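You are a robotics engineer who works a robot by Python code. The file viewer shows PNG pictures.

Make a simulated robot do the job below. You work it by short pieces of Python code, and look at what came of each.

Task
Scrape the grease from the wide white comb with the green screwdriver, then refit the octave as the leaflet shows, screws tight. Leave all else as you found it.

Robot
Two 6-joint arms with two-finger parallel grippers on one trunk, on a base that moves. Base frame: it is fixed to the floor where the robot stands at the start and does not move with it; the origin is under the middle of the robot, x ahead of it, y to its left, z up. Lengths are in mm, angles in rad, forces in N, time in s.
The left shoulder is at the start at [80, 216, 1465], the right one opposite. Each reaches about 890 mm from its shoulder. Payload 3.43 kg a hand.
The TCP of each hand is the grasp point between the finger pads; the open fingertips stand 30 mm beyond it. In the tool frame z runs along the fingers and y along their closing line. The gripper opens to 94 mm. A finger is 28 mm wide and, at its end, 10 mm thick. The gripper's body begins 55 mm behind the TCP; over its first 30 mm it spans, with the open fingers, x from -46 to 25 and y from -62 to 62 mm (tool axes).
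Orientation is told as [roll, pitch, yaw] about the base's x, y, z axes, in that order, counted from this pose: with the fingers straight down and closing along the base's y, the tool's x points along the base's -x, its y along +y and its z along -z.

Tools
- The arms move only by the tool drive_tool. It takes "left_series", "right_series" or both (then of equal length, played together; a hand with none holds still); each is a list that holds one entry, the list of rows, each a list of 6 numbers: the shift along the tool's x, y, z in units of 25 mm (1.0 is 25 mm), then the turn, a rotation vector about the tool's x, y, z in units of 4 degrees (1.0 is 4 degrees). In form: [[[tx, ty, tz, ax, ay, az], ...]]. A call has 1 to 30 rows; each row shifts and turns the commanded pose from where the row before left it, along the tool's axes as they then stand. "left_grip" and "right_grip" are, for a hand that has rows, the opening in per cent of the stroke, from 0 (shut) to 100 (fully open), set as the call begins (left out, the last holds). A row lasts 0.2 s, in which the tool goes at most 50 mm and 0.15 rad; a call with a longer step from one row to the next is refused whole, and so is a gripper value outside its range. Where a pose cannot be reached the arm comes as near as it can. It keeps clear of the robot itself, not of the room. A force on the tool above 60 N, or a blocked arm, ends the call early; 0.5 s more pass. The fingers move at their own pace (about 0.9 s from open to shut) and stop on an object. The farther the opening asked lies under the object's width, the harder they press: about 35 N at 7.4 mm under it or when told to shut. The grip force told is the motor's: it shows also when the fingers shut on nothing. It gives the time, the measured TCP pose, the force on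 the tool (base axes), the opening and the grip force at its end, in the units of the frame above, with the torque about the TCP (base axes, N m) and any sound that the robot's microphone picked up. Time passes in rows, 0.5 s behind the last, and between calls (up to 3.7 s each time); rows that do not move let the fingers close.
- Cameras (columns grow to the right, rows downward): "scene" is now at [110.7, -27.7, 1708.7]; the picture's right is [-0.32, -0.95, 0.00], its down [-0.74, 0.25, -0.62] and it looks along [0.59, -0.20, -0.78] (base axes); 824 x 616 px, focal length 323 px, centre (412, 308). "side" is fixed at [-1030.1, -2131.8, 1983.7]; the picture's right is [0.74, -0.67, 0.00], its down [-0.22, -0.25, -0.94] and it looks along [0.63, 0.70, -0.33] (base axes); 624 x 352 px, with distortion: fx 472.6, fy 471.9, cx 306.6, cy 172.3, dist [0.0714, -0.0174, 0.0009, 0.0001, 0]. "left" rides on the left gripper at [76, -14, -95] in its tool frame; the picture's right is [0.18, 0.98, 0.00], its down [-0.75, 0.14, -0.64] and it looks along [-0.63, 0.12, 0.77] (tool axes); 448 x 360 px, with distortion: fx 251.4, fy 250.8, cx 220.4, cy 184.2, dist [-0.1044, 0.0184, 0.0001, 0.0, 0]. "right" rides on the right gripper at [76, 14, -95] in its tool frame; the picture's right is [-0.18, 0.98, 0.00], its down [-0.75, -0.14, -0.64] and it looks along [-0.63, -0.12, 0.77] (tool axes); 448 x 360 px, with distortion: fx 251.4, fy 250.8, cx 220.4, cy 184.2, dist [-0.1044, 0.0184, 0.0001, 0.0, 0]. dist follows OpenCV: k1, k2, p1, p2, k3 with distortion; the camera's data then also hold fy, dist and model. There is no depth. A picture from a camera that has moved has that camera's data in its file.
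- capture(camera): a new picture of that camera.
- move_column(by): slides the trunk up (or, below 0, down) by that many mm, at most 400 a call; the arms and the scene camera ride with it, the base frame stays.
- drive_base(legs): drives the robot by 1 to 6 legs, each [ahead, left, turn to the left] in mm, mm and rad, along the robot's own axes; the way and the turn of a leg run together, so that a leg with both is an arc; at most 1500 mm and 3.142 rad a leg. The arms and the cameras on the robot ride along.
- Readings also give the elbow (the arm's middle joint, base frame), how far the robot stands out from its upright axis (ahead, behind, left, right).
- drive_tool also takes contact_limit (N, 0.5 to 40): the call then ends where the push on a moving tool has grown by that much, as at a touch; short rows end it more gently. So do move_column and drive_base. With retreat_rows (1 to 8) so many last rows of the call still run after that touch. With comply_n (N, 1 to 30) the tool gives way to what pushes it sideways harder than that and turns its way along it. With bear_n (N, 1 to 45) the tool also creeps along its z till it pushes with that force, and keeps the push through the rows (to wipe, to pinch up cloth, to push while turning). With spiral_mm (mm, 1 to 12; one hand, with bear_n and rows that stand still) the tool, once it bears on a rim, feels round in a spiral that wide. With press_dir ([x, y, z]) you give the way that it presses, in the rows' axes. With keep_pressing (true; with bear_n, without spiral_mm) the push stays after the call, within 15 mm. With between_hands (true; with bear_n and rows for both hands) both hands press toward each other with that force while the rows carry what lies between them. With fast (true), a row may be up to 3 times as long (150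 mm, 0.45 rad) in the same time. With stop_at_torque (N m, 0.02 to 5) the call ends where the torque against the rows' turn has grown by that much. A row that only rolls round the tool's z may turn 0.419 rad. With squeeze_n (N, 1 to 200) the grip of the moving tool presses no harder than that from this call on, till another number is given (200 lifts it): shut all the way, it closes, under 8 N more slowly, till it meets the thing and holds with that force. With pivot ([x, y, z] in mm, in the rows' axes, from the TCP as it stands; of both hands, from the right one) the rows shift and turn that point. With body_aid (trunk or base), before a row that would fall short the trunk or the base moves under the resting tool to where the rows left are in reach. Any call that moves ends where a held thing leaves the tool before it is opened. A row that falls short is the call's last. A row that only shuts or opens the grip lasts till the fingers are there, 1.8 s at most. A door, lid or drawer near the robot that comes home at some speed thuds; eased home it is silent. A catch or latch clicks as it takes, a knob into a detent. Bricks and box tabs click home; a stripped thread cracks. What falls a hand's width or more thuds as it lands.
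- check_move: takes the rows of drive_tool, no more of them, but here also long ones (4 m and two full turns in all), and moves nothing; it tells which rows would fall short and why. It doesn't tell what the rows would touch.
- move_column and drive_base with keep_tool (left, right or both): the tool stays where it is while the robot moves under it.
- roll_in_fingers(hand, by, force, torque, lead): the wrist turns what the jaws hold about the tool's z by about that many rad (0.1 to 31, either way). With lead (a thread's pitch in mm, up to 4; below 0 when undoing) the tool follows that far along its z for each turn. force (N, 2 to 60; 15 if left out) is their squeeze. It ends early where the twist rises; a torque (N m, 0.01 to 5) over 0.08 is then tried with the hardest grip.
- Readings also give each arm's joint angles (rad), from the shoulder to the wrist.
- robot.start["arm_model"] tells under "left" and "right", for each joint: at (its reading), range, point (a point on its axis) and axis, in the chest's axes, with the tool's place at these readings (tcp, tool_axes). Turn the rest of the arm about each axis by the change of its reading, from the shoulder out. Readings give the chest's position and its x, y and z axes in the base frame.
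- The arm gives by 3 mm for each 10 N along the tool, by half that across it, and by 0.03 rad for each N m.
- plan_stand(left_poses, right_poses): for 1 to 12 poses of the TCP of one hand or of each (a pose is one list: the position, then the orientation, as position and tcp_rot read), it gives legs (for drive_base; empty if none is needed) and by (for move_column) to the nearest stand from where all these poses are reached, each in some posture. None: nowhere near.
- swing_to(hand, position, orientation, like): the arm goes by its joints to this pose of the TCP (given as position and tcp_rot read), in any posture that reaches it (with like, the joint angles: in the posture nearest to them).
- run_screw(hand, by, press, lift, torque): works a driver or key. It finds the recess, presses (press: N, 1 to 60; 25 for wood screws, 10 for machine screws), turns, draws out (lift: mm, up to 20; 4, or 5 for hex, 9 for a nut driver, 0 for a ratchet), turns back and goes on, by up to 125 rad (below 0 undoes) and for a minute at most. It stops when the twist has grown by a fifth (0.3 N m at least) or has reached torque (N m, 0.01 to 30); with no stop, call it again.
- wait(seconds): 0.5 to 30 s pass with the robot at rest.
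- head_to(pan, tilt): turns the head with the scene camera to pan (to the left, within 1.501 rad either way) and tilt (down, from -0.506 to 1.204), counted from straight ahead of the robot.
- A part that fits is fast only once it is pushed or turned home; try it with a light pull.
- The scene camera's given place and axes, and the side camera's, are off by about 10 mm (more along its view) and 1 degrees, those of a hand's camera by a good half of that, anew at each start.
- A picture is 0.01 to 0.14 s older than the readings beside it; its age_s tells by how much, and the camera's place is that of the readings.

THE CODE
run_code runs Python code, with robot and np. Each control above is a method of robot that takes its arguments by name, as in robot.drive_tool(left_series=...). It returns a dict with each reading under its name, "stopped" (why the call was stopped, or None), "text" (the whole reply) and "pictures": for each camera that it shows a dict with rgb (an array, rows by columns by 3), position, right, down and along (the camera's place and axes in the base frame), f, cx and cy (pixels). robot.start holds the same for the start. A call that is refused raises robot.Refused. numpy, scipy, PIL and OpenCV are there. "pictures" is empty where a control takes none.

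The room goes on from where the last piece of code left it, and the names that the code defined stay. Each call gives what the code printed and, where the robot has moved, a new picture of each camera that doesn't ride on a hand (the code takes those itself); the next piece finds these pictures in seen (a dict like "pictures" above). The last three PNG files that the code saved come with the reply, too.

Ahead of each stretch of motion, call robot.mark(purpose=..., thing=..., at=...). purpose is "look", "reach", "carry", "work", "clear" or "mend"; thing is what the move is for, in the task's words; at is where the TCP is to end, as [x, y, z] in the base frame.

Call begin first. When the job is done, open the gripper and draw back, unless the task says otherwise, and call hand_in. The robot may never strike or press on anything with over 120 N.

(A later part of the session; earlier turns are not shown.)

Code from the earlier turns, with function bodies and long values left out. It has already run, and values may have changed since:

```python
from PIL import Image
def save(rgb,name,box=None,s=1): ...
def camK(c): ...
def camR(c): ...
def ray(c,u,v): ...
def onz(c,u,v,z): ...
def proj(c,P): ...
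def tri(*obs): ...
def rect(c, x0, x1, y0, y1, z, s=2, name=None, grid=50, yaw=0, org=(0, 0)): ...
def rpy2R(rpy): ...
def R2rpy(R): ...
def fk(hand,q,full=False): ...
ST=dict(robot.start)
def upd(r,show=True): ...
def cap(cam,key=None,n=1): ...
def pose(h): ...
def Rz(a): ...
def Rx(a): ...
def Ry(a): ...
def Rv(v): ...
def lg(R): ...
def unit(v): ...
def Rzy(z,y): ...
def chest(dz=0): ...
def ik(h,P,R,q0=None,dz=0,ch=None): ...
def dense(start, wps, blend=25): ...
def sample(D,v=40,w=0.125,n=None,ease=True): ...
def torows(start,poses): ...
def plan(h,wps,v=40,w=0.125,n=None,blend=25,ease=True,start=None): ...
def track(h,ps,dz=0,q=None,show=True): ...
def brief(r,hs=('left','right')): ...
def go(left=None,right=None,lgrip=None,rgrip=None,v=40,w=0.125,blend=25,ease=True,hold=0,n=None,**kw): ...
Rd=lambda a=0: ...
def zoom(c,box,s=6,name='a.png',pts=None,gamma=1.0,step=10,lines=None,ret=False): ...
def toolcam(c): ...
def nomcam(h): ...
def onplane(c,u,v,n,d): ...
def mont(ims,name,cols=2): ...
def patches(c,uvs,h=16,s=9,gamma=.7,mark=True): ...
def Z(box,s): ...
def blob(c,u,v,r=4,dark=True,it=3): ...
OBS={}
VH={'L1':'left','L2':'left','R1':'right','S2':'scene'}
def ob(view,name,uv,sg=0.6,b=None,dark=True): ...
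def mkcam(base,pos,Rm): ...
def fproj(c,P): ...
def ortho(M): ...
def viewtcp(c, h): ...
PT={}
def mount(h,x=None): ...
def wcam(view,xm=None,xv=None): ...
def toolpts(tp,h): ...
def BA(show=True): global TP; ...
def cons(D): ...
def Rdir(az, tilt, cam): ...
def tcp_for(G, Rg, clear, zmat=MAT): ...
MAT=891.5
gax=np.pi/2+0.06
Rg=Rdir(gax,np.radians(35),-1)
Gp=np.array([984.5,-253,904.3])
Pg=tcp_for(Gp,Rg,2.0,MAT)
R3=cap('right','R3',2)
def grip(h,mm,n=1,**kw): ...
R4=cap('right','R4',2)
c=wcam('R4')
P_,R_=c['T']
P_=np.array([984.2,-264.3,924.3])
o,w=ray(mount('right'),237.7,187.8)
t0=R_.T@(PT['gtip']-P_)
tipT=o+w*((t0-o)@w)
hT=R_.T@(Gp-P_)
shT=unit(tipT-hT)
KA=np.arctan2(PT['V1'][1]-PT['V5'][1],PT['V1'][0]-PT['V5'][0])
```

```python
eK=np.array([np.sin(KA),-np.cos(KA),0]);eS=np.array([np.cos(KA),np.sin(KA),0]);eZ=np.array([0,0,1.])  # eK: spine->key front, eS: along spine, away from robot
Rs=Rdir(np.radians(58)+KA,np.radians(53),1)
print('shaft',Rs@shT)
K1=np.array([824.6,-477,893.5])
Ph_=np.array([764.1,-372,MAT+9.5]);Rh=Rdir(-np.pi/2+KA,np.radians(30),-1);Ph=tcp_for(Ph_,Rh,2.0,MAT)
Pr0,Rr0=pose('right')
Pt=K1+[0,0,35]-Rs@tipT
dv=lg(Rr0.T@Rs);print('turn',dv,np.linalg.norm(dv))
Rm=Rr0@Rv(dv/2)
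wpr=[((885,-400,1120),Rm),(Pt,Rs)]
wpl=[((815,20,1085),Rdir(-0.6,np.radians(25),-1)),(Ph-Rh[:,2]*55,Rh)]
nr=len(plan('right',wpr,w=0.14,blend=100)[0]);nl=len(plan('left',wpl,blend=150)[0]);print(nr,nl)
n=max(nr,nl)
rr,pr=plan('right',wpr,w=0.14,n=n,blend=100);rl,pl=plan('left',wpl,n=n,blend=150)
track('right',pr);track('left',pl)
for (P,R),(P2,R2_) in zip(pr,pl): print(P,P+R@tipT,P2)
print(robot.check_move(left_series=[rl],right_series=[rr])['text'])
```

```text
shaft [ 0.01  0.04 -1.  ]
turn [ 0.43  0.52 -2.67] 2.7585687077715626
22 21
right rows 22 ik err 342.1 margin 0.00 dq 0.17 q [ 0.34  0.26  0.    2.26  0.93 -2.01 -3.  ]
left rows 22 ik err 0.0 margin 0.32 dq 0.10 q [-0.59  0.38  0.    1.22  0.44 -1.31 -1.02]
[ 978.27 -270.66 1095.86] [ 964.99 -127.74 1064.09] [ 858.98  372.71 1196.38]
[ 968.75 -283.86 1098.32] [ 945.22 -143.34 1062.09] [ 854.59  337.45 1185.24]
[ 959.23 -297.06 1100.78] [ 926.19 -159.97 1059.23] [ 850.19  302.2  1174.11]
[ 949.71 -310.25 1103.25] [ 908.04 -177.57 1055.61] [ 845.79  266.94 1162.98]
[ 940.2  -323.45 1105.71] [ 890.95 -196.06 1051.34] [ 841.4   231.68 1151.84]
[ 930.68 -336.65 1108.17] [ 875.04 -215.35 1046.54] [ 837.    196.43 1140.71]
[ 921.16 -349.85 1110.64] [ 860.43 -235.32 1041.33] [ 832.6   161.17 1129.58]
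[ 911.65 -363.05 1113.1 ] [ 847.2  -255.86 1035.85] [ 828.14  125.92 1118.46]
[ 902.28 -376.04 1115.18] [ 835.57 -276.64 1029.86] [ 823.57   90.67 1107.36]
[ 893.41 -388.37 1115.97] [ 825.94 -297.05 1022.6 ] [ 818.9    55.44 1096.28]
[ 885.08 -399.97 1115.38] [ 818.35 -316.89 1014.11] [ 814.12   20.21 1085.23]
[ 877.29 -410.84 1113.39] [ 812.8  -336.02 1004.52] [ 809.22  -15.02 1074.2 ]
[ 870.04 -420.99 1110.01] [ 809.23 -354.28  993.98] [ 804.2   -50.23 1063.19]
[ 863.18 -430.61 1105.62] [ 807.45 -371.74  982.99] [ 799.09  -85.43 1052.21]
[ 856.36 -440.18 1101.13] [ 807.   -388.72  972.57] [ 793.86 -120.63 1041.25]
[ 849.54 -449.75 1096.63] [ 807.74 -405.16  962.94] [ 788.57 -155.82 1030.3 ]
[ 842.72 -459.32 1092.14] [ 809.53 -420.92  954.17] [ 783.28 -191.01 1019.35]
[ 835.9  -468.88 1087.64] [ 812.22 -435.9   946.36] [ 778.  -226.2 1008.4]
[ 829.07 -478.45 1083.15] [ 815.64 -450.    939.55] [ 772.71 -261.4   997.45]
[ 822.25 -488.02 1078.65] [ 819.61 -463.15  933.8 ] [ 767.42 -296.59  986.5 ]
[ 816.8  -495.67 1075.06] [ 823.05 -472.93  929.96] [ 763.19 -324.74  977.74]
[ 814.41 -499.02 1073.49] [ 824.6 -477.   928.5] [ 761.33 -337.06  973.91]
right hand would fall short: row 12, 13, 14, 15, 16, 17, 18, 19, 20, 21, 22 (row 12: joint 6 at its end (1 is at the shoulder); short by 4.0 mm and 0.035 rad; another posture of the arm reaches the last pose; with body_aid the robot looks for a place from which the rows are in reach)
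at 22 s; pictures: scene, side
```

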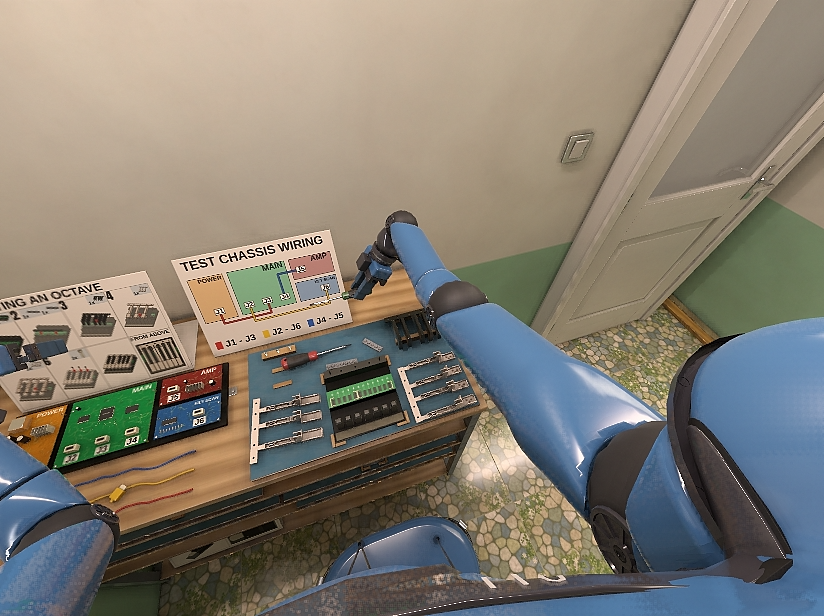

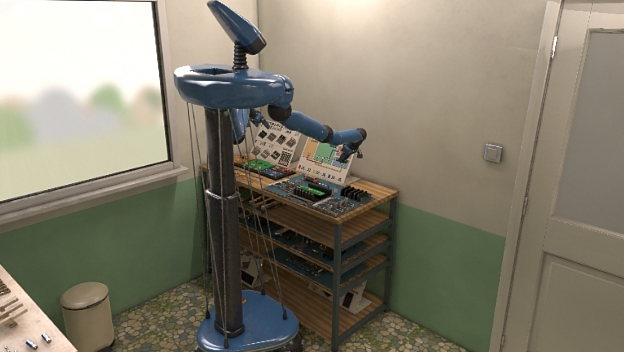

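```python
def fkw(h,q,dz=0):
    c,A=chest(dz);p,a=fk(h,q);return c+A@p,ortho(A@a)
def jwps(h,P,R,qend,pos=None,n=12,start=None,q0=None,sched=None):
    # orientation along the joint-space line; position along 'pos' (function of t) or the joint-space line
    q0=np.array(ST[h+'_joint angles'] if q0 is None else q0,float);P0,R0_=pose(h) if start is None else start
    a=fkw(h,q0);b=fkw(h,qend);out=[]
    for t in np.linspace(0,1,n+1)[1:]:
        s=t if sched is None else sched(t)
        p,r=fkw(h,q0+(qend-q0)*s)
        r=Rv((1-s)*lg(R0_@a[1].T)+s*lg(R@b[1].T))@r
        p=p+(1-s)*(P0-a[0])+s*(np.array(P)-b[0]) if pos is None else pos(t)
        out.append((p,r))
    return out
def bez(*pts):
    pts=[np.array(p,float) for p in pts]
    def f(t):
        q=list(pts)
        while len(q)>1: q=[a+(b-a)*t for a,b in zip(q[:-1],q[1:])]
        return q[0]
    return f
Pt=K1+[0,0,40]-Rs@tipT
qe,e,m=ik('right',Pt,Rs,q0=[0.6,0.2,0,1.5,1,-1.8,1.3]);print(qe,e,m)
wpr=jwps('right',Pt,Rs,qe,pos=bez(Pr0,(850,-380,1090),(810,-500,1105),Pt))
n=len(plan('right',wpr,w=0.14,blend=10)[0])
rr,pr=plan('right',wpr,w=0.14,n=n,blend=10);rl,pl=plan('left',wpl,n=n,blend=150)
track('right',pr);track('left',pl)
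for (P,R),(P2,R2_) in zip(pr,pl): print(P,P+R@tipT,P2)
print(np.abs(np.array(rr)[:,3:]).max(),robot.check_move(left_series=[rl],right_series=[rr])['text'])
```

```text
[ 0.6   0.24  0.    1.58  0.95 -1.76  1.74] 1.7925952442135874e-12 0.2465301110998097
right rows 27 ik err 0.0 margin 0.15 dq 0.17 q [ 0.6   0.24  0.    1.58  0.95 -1.76  1.74]
left rows 27 ik err 0.0 margin 0.32 dq 0.09 q [-0.59  0.38  0.    1.22  0.44 -1.31 -1.02]
[ 975.72 -270.61 1094.31] [ 976.68 -126.44 1065.57] [ 859.45  376.48 1197.57]
[ 961.59 -283.71 1093.97] [ 977.79 -140.28 1066.14] [ 855.91  348.08 1188.6 ]
[ 947.96 -296.8  1093.72] [ 979.14 -155.86 1065.87] [ 852.37  319.69 1179.63]
[ 935.41 -309.86 1093.65] [ 980.91 -173.04 1065.  ] [ 848.83  291.29 1170.67]
[ 923.07 -322.88 1093.61] [ 982.16 -191.78 1063.12] [ 845.29  262.89 1161.7 ]
[ 912.03 -335.71 1093.71] [ 983.53 -211.6  1060.64] [ 841.75  234.5  1152.73]
[ 901.05 -348.52 1093.82] [ 983.84 -232.71 1057.16] [ 838.21  206.1  1143.77]
[ 891.35 -360.95 1094.  ] [ 983.84 -254.29 1053.02] [ 834.67  177.7  1134.8 ]
[ 881.81 -373.33 1094.19] [ 982.52 -276.7  1048.02] [ 831.11  149.31 1125.83]
[ 873.32 -385.23 1094.37] [ 980.45 -299.04 1042.35] [ 827.5   120.91 1116.88]
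[ 865.2  -396.97 1094.54] [ 977.   -321.56 1036.02] [ 823.82   92.53 1107.94]
[ 857.87 -408.21 1094.65] [ 972.46 -343.55 1029.1 ] [ 820.06   64.14 1099.02]
[ 851.1  -419.09 1094.71] [ 966.65 -364.95 1021.72] [ 816.24   35.76 1090.11]
[ 844.9  -429.51 1094.68] [ 959.56 -385.42 1013.95] [ 812.34    7.39 1081.22]
[ 839.43 -439.32 1094.53] [ 951.43 -404.5  1005.9 ] [ 808.37  -20.98 1072.34]
[ 834.33 -448.75 1094.28] [ 942.01 -422.37  997.74] [ 804.33  -49.34 1063.47]
[ 830.1  -457.27 1093.81] [ 931.88 -438.06  989.49] [ 800.22  -77.7  1054.62]
[ 826.09 -465.51 1093.26] [ 920.61 -452.37  981.45] [ 796.03 -106.05 1045.79]
[ 823.03 -472.52 1092.37] [ 909.06 -463.79  973.49] [ 791.79 -134.39 1036.97]
[ 820.09 -479.35 1091.42] [ 896.65 -473.75  966.06] [ 787.53 -162.74 1028.15]
[ 818.11 -484.66 1090.01] [ 884.4  -480.32  958.88] [ 783.27 -191.08 1019.33]
[ 816.22 -489.82 1088.55] [ 871.72 -485.38  952.5 ] [ 779.01 -219.43 1010.51]
[ 815.25 -493.24 1086.54] [ 859.62 -486.82  946.54] [ 774.75 -247.77 1001.69]
[ 814.37 -496.47 1084.45] [ 847.6  -486.74  941.59] [ 770.49 -276.12  992.87]
[ 814.33 -497.79 1081.72] [ 836.58 -483.    937.17] [ 766.23 -304.46  984.05]
[ 814.39 -498.65 1079.47] [ 828.16 -478.97  934.44] [ 762.83 -327.14  977.  ]
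[ 814.41 -499.02 1078.49] [ 824.6 -477.   933.5] [ 761.33 -337.06  973.91]
1.9660352836251471 every row is in reach
at 22 s; pictures: scene, side
```

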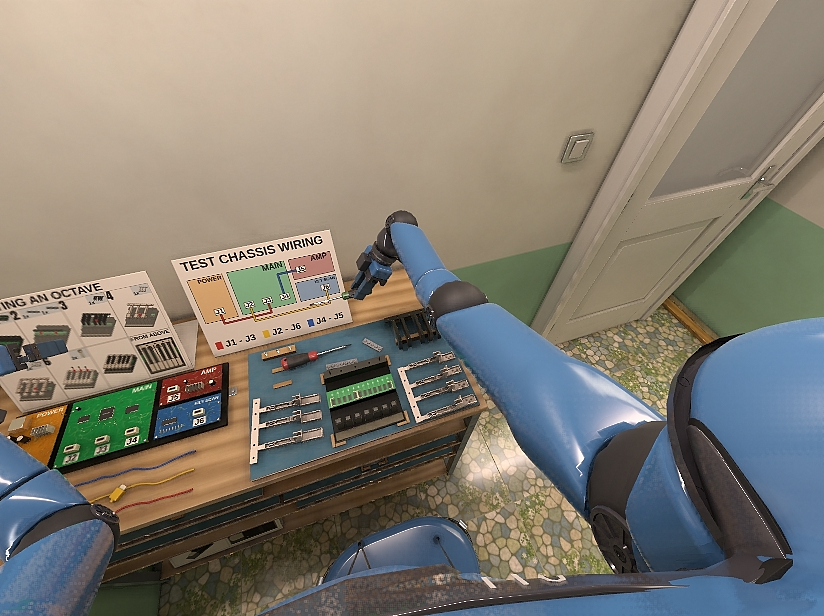

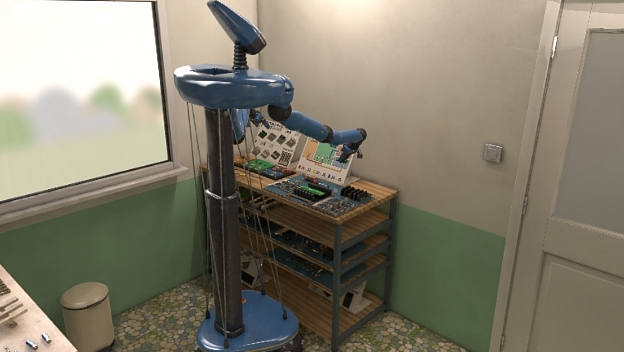

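```python
robot.mark(purpose='reach',thing='the wide white comb',at=Pt.tolist())
r=robot.drive_tool(left_series=[rl],right_series=[rr],left_grip=60);upd(r,False);brief(r)
print(pose('right')[0]-Pt,pose('left')[0]-pl[-1][0])
R6=cap('right','R6',4);VH['R6']='right';L4=cap('left','L4',4);VH['L4']='left'
zoom(R6,(150,70,320,250),6,'a.png',pts=fproj(wcam('R6'),K1))
zoom(L4,(0,0,448,260),3.3,'b.png',gamma=.8,pts=fproj(wcam('L4'),np.array([PT['V%d'%i] for i in range(1,6)]+[Ph_,K1,pose('right')[0]+pose('right')[1]@tipT])))
```

```text
left P [759.0, -334.7, 971.8] rot [0.0, -0.522, -1.494] F [0.0, -1.2, 0.4] M [-0.01, -0.02, 0.03] gap 56.0 grip 0.0 q [-0.59, 0.37, 0.0, 1.222, 0.442, -1.304, -1.025]
right P [816.5, -499.5, 1079.5] rot [0.008, 0.927, -2.04] F [-0.5, 0.0, -0.8] M [-0.07, 0.0, -0.01] gap 25.6 grip 35.2 q [0.599, 0.243, 0.0, 1.571, 0.949, -1.758, 1.728]
t 27.7 chest [269.2, -210.1, 1504.6] stopped None ["left joints allow a turn about the tool's z of: [1.92, -4.014]", "right joints allow a turn about the tool's z of: [1.222, -4.712]"]
[ 2.09 -0.48  1.01] [-2.33  2.36 -2.11]
at 28 s; pictures: scene, side, a.png, b.png
```

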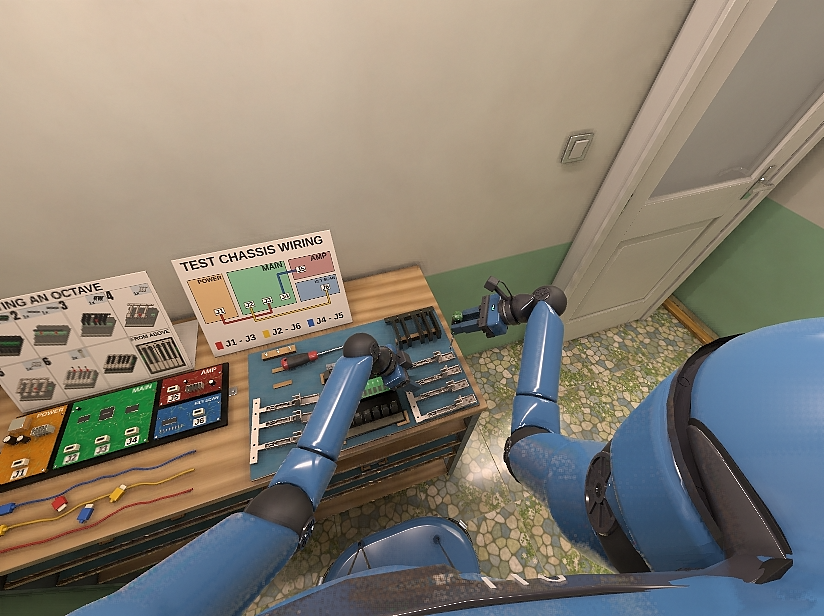

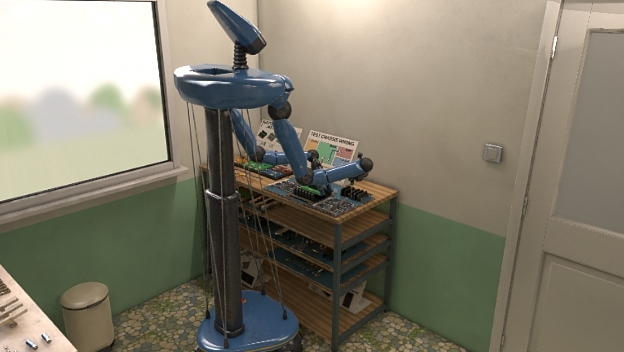

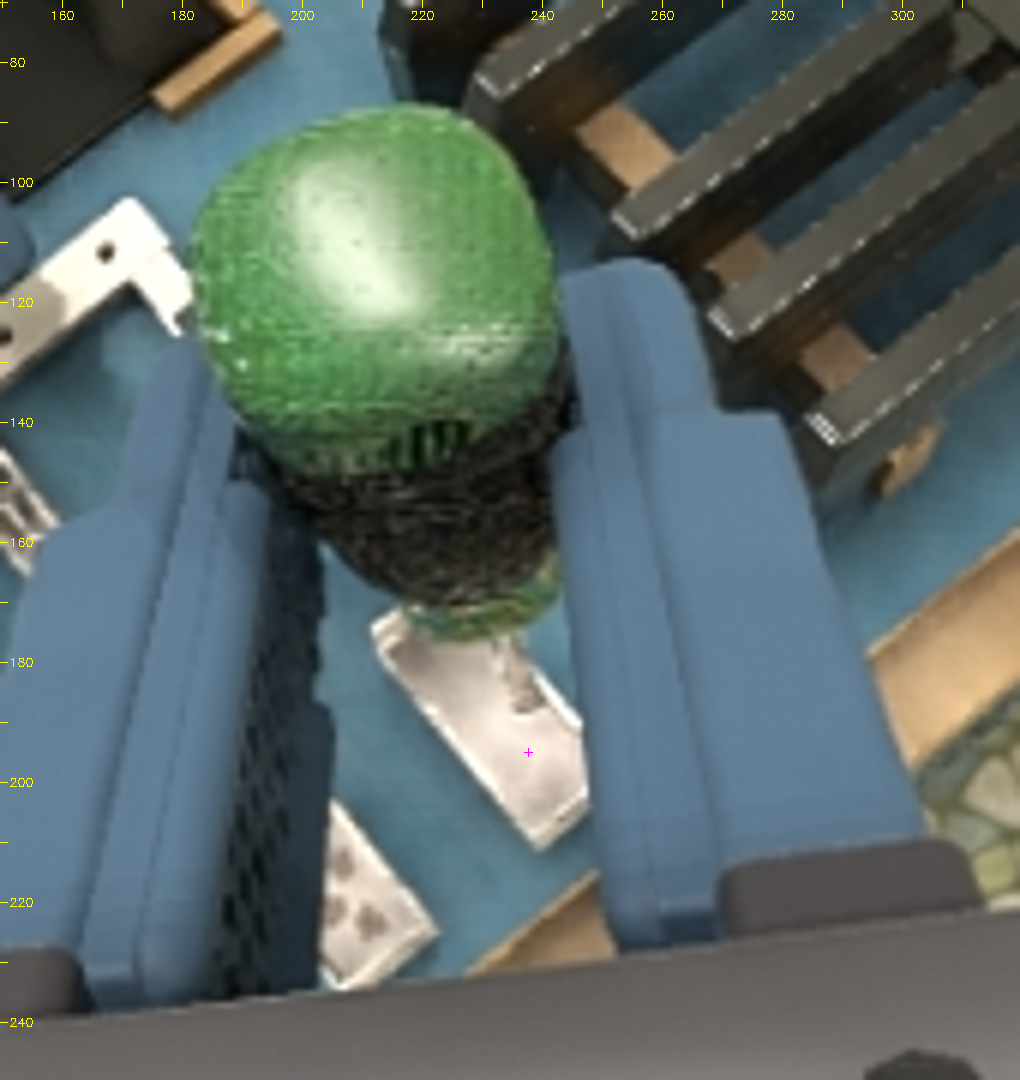

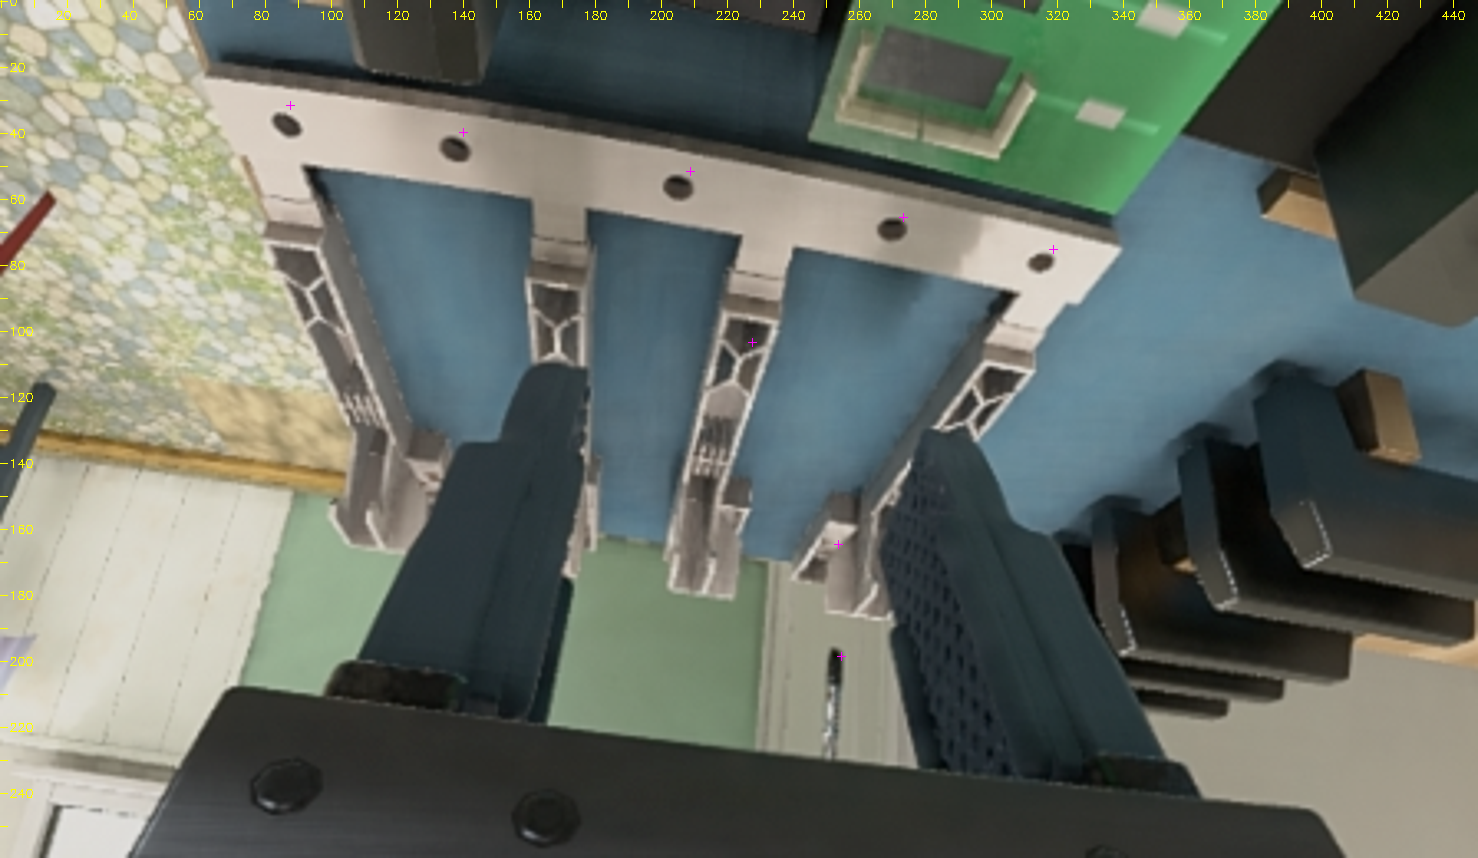

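```python
z=Z((0,0),3.3)
for n,p in dict(V5=(287,124),V4=(455,149),V3=(678,187),V2=(892,229),V1=(1041,262)).items(): ob('L4',n,z(*p),0.3,7)
for n,p in dict(pFR=(809,137),pBR=(1116,214),d1=(1100,115),d2=(1164,20)).items(): ob('L4',n,z(*p),0.7)
ob('R6','V1',(167.3,111.6),0.3,3.5);ob('R6','V2',(149.8,125.5),0.3,3.5)
BA()
for n in ['H1','H2','H3','V1','V2','V3','V4','V5','W2','W3','pBR','pFR','mBL']: print(n,PT[n])
rect(wcam('R6'),740,880,-520,-310,893.5,6,'a.png',grid=10)
zoom(R6,(0,0,448,360),3.3,'b.png')
```

```text
left tool rms 0.25
right tool rms 0.37
L1 n 36 rms 0.17 dv [-0.03 -0.07  0.25  0.6   0.1   1.14] []
L2 n 22 rms 0.19 dv [-0.13 -0.48  0.16 -0.61  0.48 -0.2 ] []
L4 n 9 rms 0.12 dv [ 0.61  1.03 -0.77  0.25 -0.54 -0.38] []
R1 n 3 rms 0.12 dv [-0.46 -0.05  0.36  0.22  0.36  0.29] []
R2 n 15 rms 0.25 dv [ 0.04 -0.28 -0.09 -0.07 -0.26 -0.26] []
R6 n 2 rms 0.06 dv [-0.02  0.06  0.05  0.15  0.08 -0.04] []
S2 n 32 rms 0.32 dv [-0.    0.33 -0.26  0.05 -0.12 -0.02] [('d1', [-0.2, 1.5])]
S3 n 35 rms 0.31 dv [-0.   -0.02  0.2   0.22  0.1   0.06] [('d1', [-0.3, 1.5])]
S4 n 19 rms 0.19 dv [ 0.16 -0.57 -0.25 -0.47  0.07  0.07] []
mounts {'left': array([ -3.92,  -3.84,  -2.32, -10.17,  -2.42,  -2.82]), 'right': array([-5.87, -2.36,  1.11,  0.83,  2.91, -8.25]), 'scene': array([  5.18,   0.88,  10.6 ,  -0.04,   6.5 , -17.1 ])}
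sd [0.48 0.39 0.73 1.91 3.09 2.   0.45 0.28 0.73 1.48 2.65 1.93 4.15 4.24 2.71 4.99 4.85 2.44]
TP [ 13.68 -13.51  29.32  24.39  21.18  38.58 -63.61  23.84  46.42 -55.06  23.79  46.03 -73.58]
H1 [ 839.55 -165.14  926.89]
H2 [ 842.24 -204.98  926.87]
H3 [ 845.14 -244.98  926.93]
V1 [ 810.8  -329.64  898.52]
V2 [ 780.95 -332.25  898.36]
V3 [ 741.   -335.4   898.49]
V4 [ 701.12 -338.64  898.53]
V5 [ 671.12 -341.27  898.41]
W2 [ 810.38 -324.65  898.46]
W3 [ 770.41 -327.56  898.41]
pBR [ 801.19 -297.96  920.41]
pFR [ 754.8  -301.13  920.32]
mBL [980.78  99.6  891.25]
at 28 s; pictures: a.png, b.png
```

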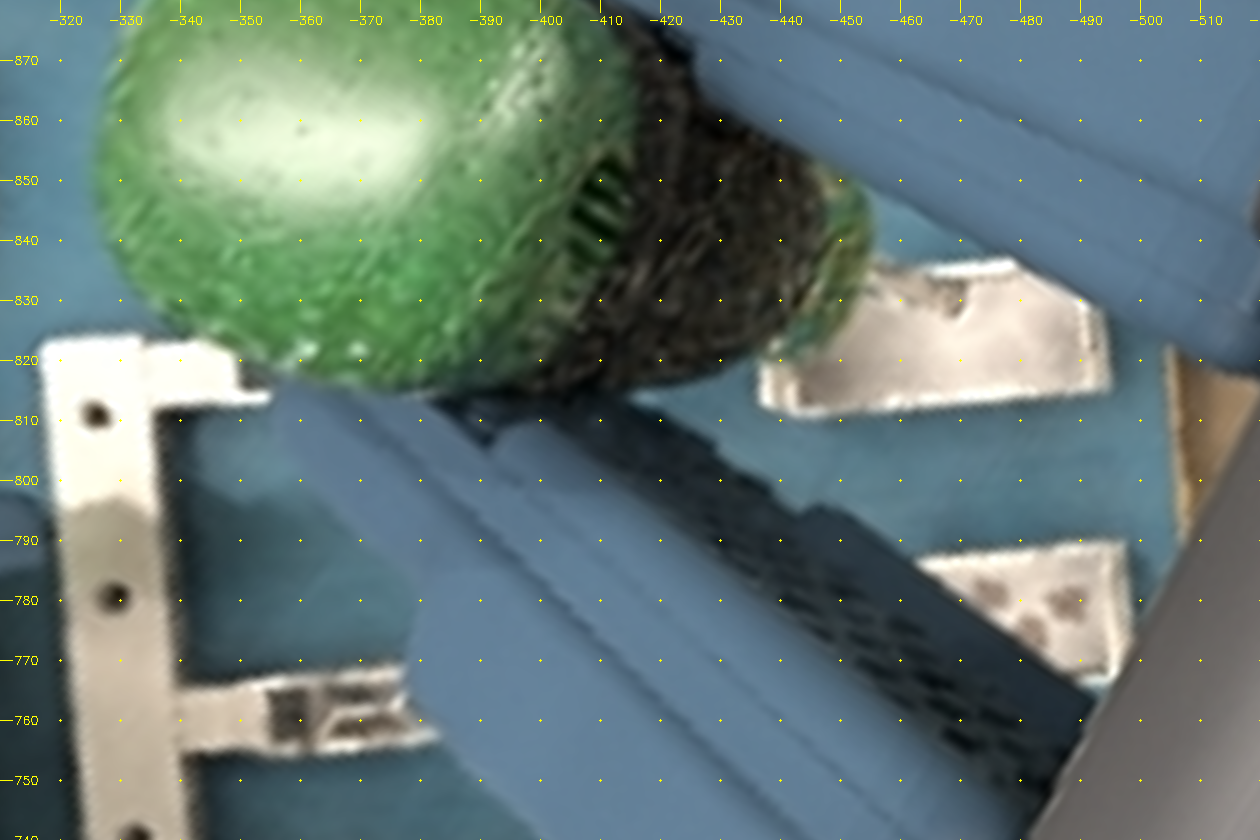

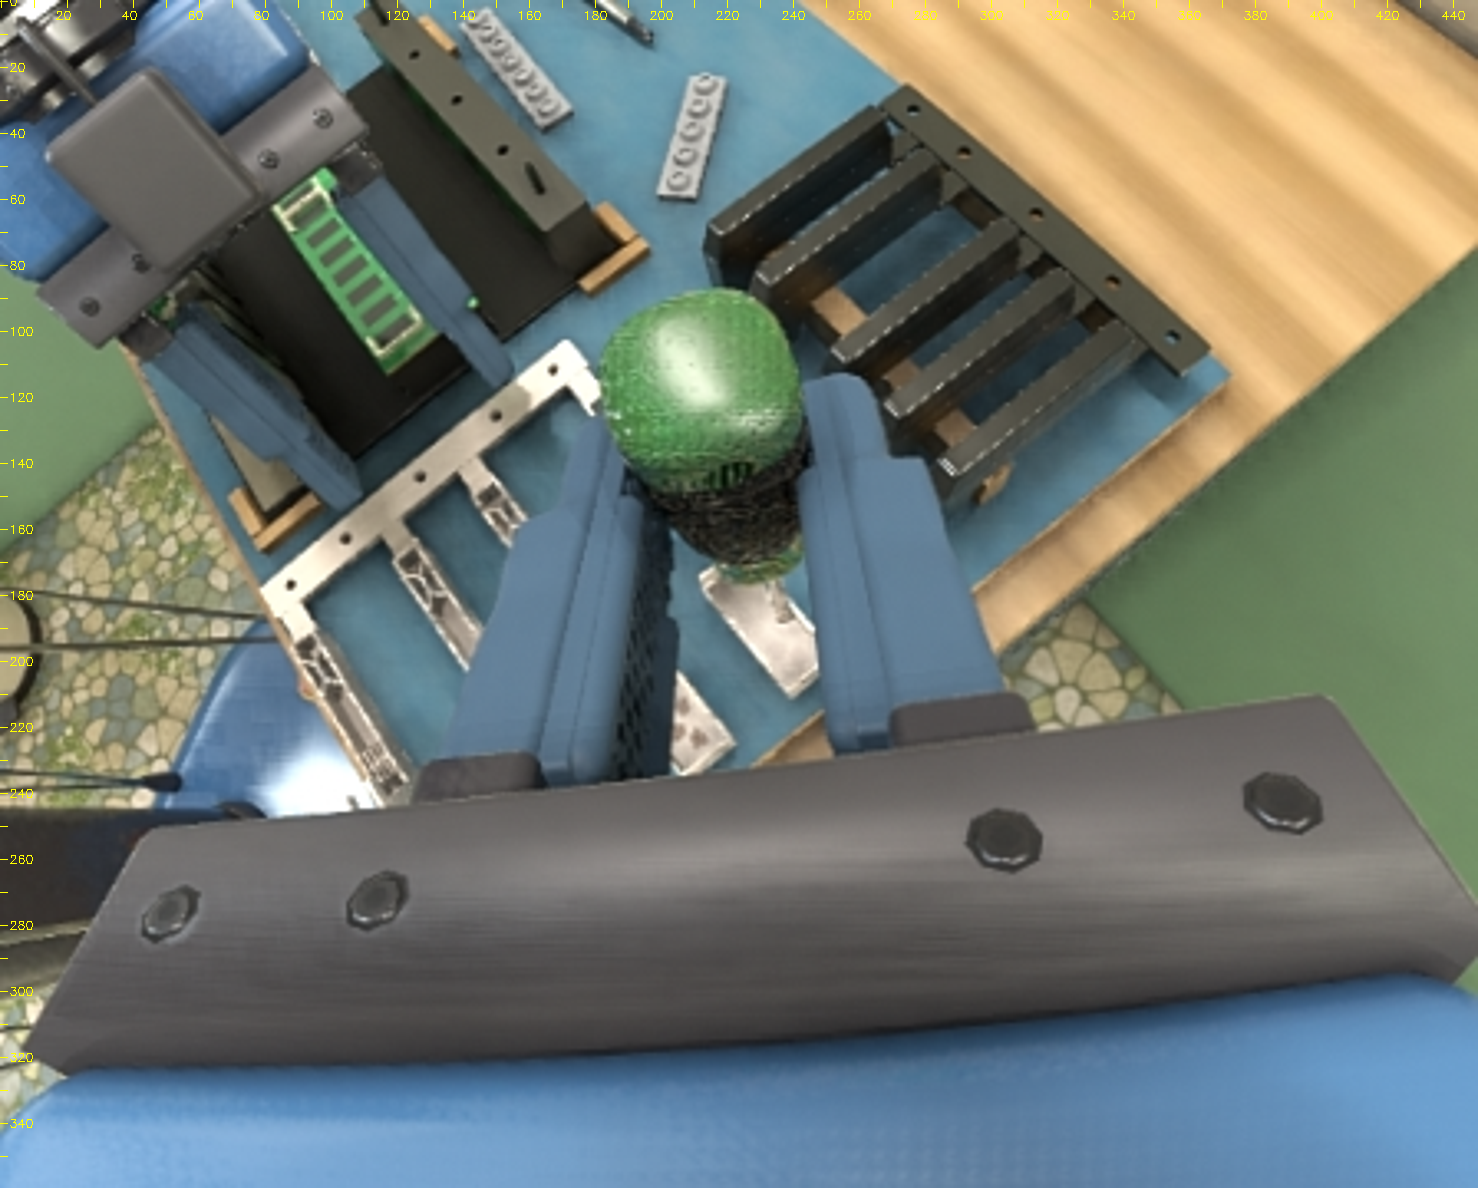

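```python
z=Z((0,0),3.3)
for n,p in dict(V3=(420,477),V4=(346,539),V5=(291,584),H3=(502,150),H2=(457,100),H1=(414,54)).items(): ob('R6',n,z(*p),0.3,3.2)
for n,p in dict(B1=(913,109),B2=(964,152),B3=(1037,214),B4=(1113,281),B5=(1173,336)).items(): ob('R6',n,z(*p),0.6)
for n,p in dict(sC=(657,195),sD=(697,198),sA=(727,77),sB=(693,73),lA=(573,111),lB=(545,130),pFR=(386,374)).items(): ob('R6',n,z(*p),0.8)
BA()
for n in ['H1','H2','H3','V1','V2','V3','V4','V5','B1','sA','sB','sC','sD','lA','lB','mBL']: print(n,PT[n])
KA=np.arctan2(PT['V1'][1]-PT['V5'][1],PT['V1'][0]-PT['V5'][0]);print(KA)
eK=np.array([np.sin(KA),-np.cos(KA),0]);eS=np.array([np.cos(KA),np.sin(KA),0])
# comb frame: origin hole V3; a along the spine (away), b toward key fronts
def comb(P): d=np.array(P)-PT['V3'];return np.array([d@eS,d@eK,P[2]])
def uncomb(a,b,zz): p=PT['V3']+a*eS+b*eK;return np.array([p[0],p[1],zz])
a=rect(wcam('R1'),-90,100,-175,15,902,5,grid=10,yaw=KA,org=PT['V3'][:2]);b=rect(wcam('L4'),-90,100,-75,15,902,5,grid=10,yaw=KA,org=PT['V3'][:2])
Image.fromarray(np.hstack([a,b])).save('a.png')
```

```text
left tool rms 0.26
right tool rms 0.38
L1 n 36 rms 0.17 dv [-0.04 -0.05  0.15  0.38  0.05  1.14] []
L2 n 22 rms 0.18 dv [-0.27 -0.52  0.16 -0.57  0.52 -0.31] []
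L4 n 9 rms 0.11 dv [ 0.78  0.93 -0.97  0.23 -0.63 -0.06] []
R1 n 3 rms 0.09 dv [-0.51  0.12  0.41  0.38  0.26  0.46] []
R2 n 17 rms 0.25 dv [ 0.1  -0.4  -0.1  -0.27 -0.26  0.37] []
R6 n 16 rms 0.26 dv [-0.02  0.07  0.25  0.65  1.   -1.29] []
S2 n 32 rms 0.32 dv [-0.06  0.3  -0.24  0.05 -0.13 -0.15] [('d1', [-0.2, 1.5])]
S3 n 35 rms 0.31 dv [ 0.03 -0.06  0.15  0.21  0.11  0.09] [('d1', [-0.3, 1.5])]
S4 n 19 rms 0.19 dv [ 0.19 -0.54 -0.24 -0.44  0.08  0.19] []
mounts {'left': array([ -3.89,  -3.94,  -2.29, -10.57,  -2.56,  -3.42]), 'right': array([-5.84, -2.25,  1.14,  1.04,  2.79, -7.14]), 'scene': array([  6.32,   0.63,  11.37,  -0.45,   4.93, -17.42])}
sd [0.44 0.37 0.69 1.85 2.8  1.91 0.41 0.26 0.7  1.42 2.29 1.8  4.03 4.18 2.54 4.9  4.7  2.38]
TP [ 13.7  -13.5   29.34  24.31  21.24  38.68 -63.51  23.81  46.5  -54.99  23.73  46.16 -73.51]
H1 [ 839.39 -165.11  926.86]
H2 [ 842.2  -204.91  926.85]
H3 [ 845.05 -244.89  926.92]
V1 [ 810.8  -329.44  898.57]
V2 [ 780.98 -332.03  898.44]
V3 [ 741.11 -335.27  898.52]
V4 [ 701.34 -338.68  898.41]
V5 [ 671.36 -341.36  898.26]
B1 [ 990.93 -329.54  914.97]
sA [ 950.69 -247.57  896.08]
sB [ 938.77 -235.39  897.05]
sC [ 891.08 -281.06  895.81]
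sD [ 903.7  -294.09  895.68]
lA [ 886.96 -211.68  894.47]
lB [ 870.58 -213.86  896.01]
mBL [980.85  99.89 891.01]
0.08533725847839214
at 28 s; pictures: a.png
```

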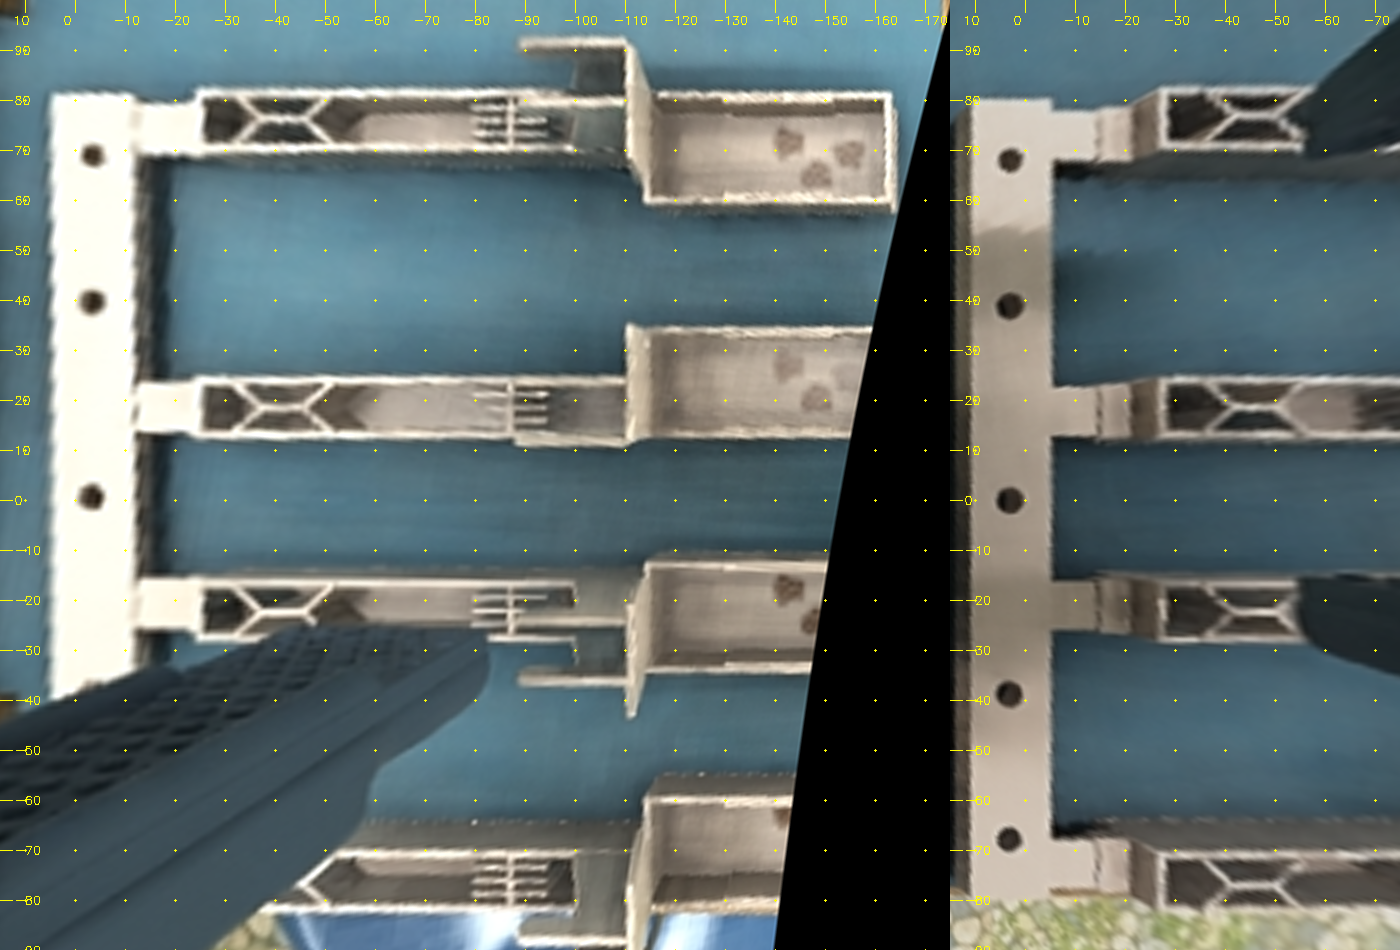

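```python
Rh=Rdir(-np.pi/2+KA,np.radians(30),-1);Ph=tcp_for(uncomb(18.5,44,901),Rh,2.0,MAT);print(Ph)
robot.mark(purpose='reach',thing='the wide white comb',at=Ph.tolist())
r=go(left=[(Ph,Rh)],lgrip=26,v=15,contact_limit=5)
L5=cap('left','L5',2);VH['L5']='left';print(viewtcp(L5,'left')[0])
zoom(L5,(0,0,448,260),3.3,'b.png',gamma=.8,pts=fproj(wcam('L5'),np.array([PT['V%d'%i] for i in range(1,6)]+[uncomb(18.5,42,903.8)])))
```

```text
[ 762.65 -370.01  926.28]
left P [762.3, -371.7, 925.3] rot [-0.003, -0.522, -1.485] F [-0.2, -0.6, -0.7] M [-0.01, 0.0, 0.0] gap 26.0 grip 0.0 q [-0.648, 0.478, 0.0, 0.906, 0.459, -1.087, -1.058]
t 31.0 chest [269.3, -210.4, 1504.6] stopped None ["left joints allow a turn about the tool's z of: [1.92, -4.014]"]
 miss left [-0.35 -1.69 -0.98] [ 0.08  0.16 -0.06]
[ 761.73 -371.6   925.89]
at 31 s; pictures: scene, side, b.png
```

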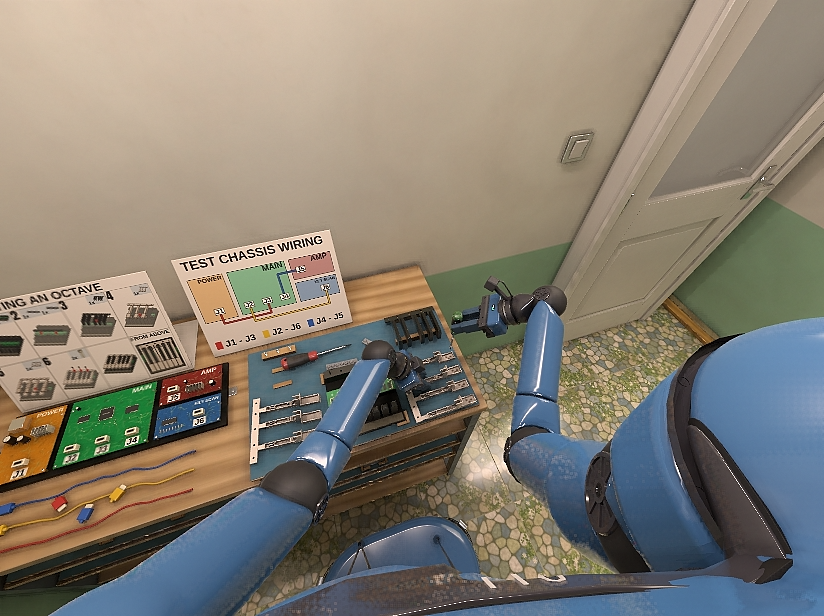

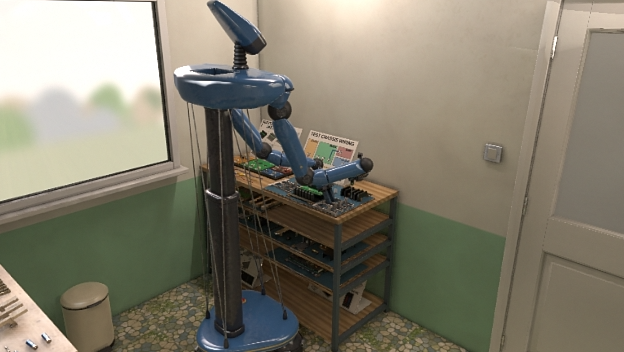

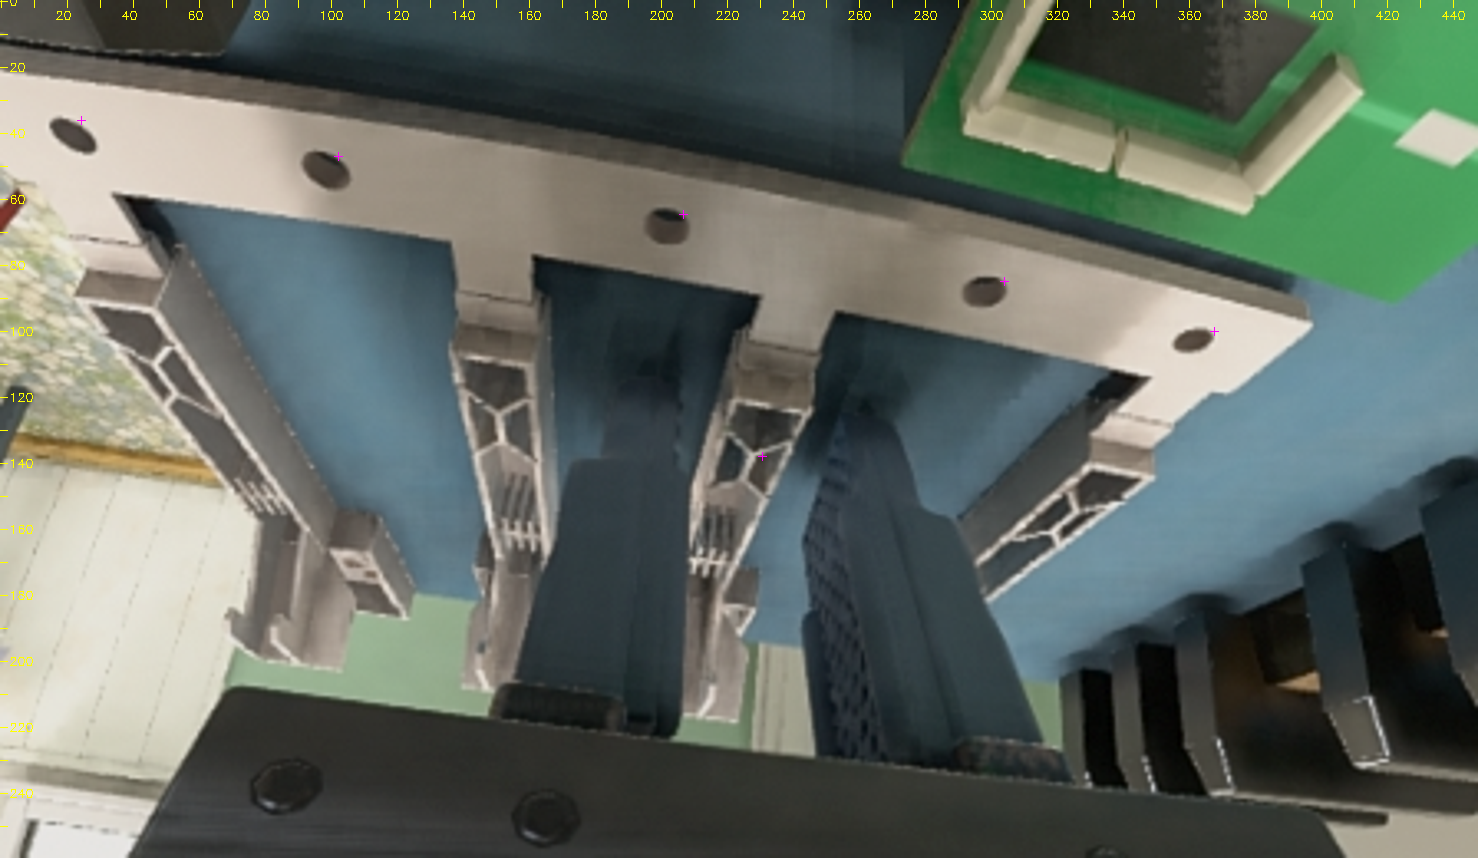

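```python
z=Z((0,0),3.3)
for n,p in dict(V5=(73,135),V4=(326,170),V3=(667,227),V2=(984,291),V1=(1193,340)).items(): ob('L5',n,z(*p),0.5)
for n,p in dict(pFR=(901,164),pBR=(1397,303),d1=(1446,137)).items(): ob('L5',n,z(*p),1.0)
grip('left',0)
R7=cap('right','R7',4);VH['R7']='right'
for n in('V1','V2','V3','V4','V5','H1','H2','H3'):
    u,v=OBS[('R6',n)][:2];print(n,np.array(blob(R7,u,v,3.2))-[u,v])
zoom(R7,(0,0,448,260),3.3,'b.png')
BA()
```

```text
left P [762.4, -371.1, 926.5] rot [-0.003, -0.522, -1.485] F [0.6, 0.4, 0.2] M [-0.03, -0.01, 0.03] gap 11.4 grip 34.9 q [-0.648, 0.476, 0.0, 0.909, 0.457, -1.091, -1.056]
t 31.7 chest [269.4, -210.4, 1504.6] stopped None ['left_mean force: [0.01, 0.37, -0.11]', 'right_mean force: [-0.17, 0.17, -0.39]', "left joints allow a turn about the tool's z of: [1.92, -4.014]"]
V1 [ 0.71 -0.5 ]
V2 [-0.25  0.92]
V3 [ 0.54 -0.29]
V4 [ 0.34 -0.76]
V5 [ 0.03 -0.93]
H1 [ 0.07 -0.3 ]
H2 [-0.05 -0.1 ]
H3 [-0.05 -0.07]
left tool rms 0.29
right tool rms 0.40
L1 n 36 rms 0.17 dv [-0.16 -0.26  0.16  0.31  0.24  1.21] []
L2 n 22 rms 0.18 dv [-0.3  -0.65  0.16 -0.64  0.6  -0.31] []
L4 n 9 rms 0.12 dv [ 0.45  0.3  -0.76 -0.02 -0.34 -0.34] []
L5 n 8 rms 0.20 dv [ 1.14  1.38 -0.29  0.02 -0.58  0.18] []
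R1 n 3 rms 0.09 dv [-0.84 -0.    0.31  0.23  0.44  0.62] []
R2 n 17 rms 0.25 dv [-0.   -0.4  -0.01 -0.3  -0.1   0.38] []
R6 n 16 rms 0.26 dv [-0.16 -0.01  0.4   0.8   1.38 -1.4 ] []
S2 n 32 rms 0.32 dv [-0.03  0.31 -0.25  0.05 -0.14 -0.1 ] [('d1', [-0.2, 1.5])]
S3 n 35 rms 0.31 dv [ 0.01 -0.06  0.2   0.22  0.1   0.06] [('d1', [-0.3, 1.5])]
S4 n 19 rms 0.20 dv [ 0.16 -0.55 -0.25 -0.45  0.09  0.16] []
mounts {'left': array([ -3.7 ,  -3.87,  -2.83, -10.3 ,  -2.74,  -3.01]), 'right': array([-5.67, -2.28,  0.6 ,  0.82,  2.55, -7.1 ]), 'scene': array([  6.3 ,   0.36,  10.4 ,  -0.55,   5.45, -17.26])}
sd [0.43 0.37 0.69 1.81 2.73 1.88 0.41 0.26 0.7  1.42 2.23 1.82 4.01 4.13 2.53 4.85 4.67 2.36]
TP [ 13.76 -13.48  28.96  24.56  21.2   38.62 -64.1   24.03  46.44 -55.57  23.95  46.12 -74.06]
at 32 s; pictures: scene, side, b.png
```

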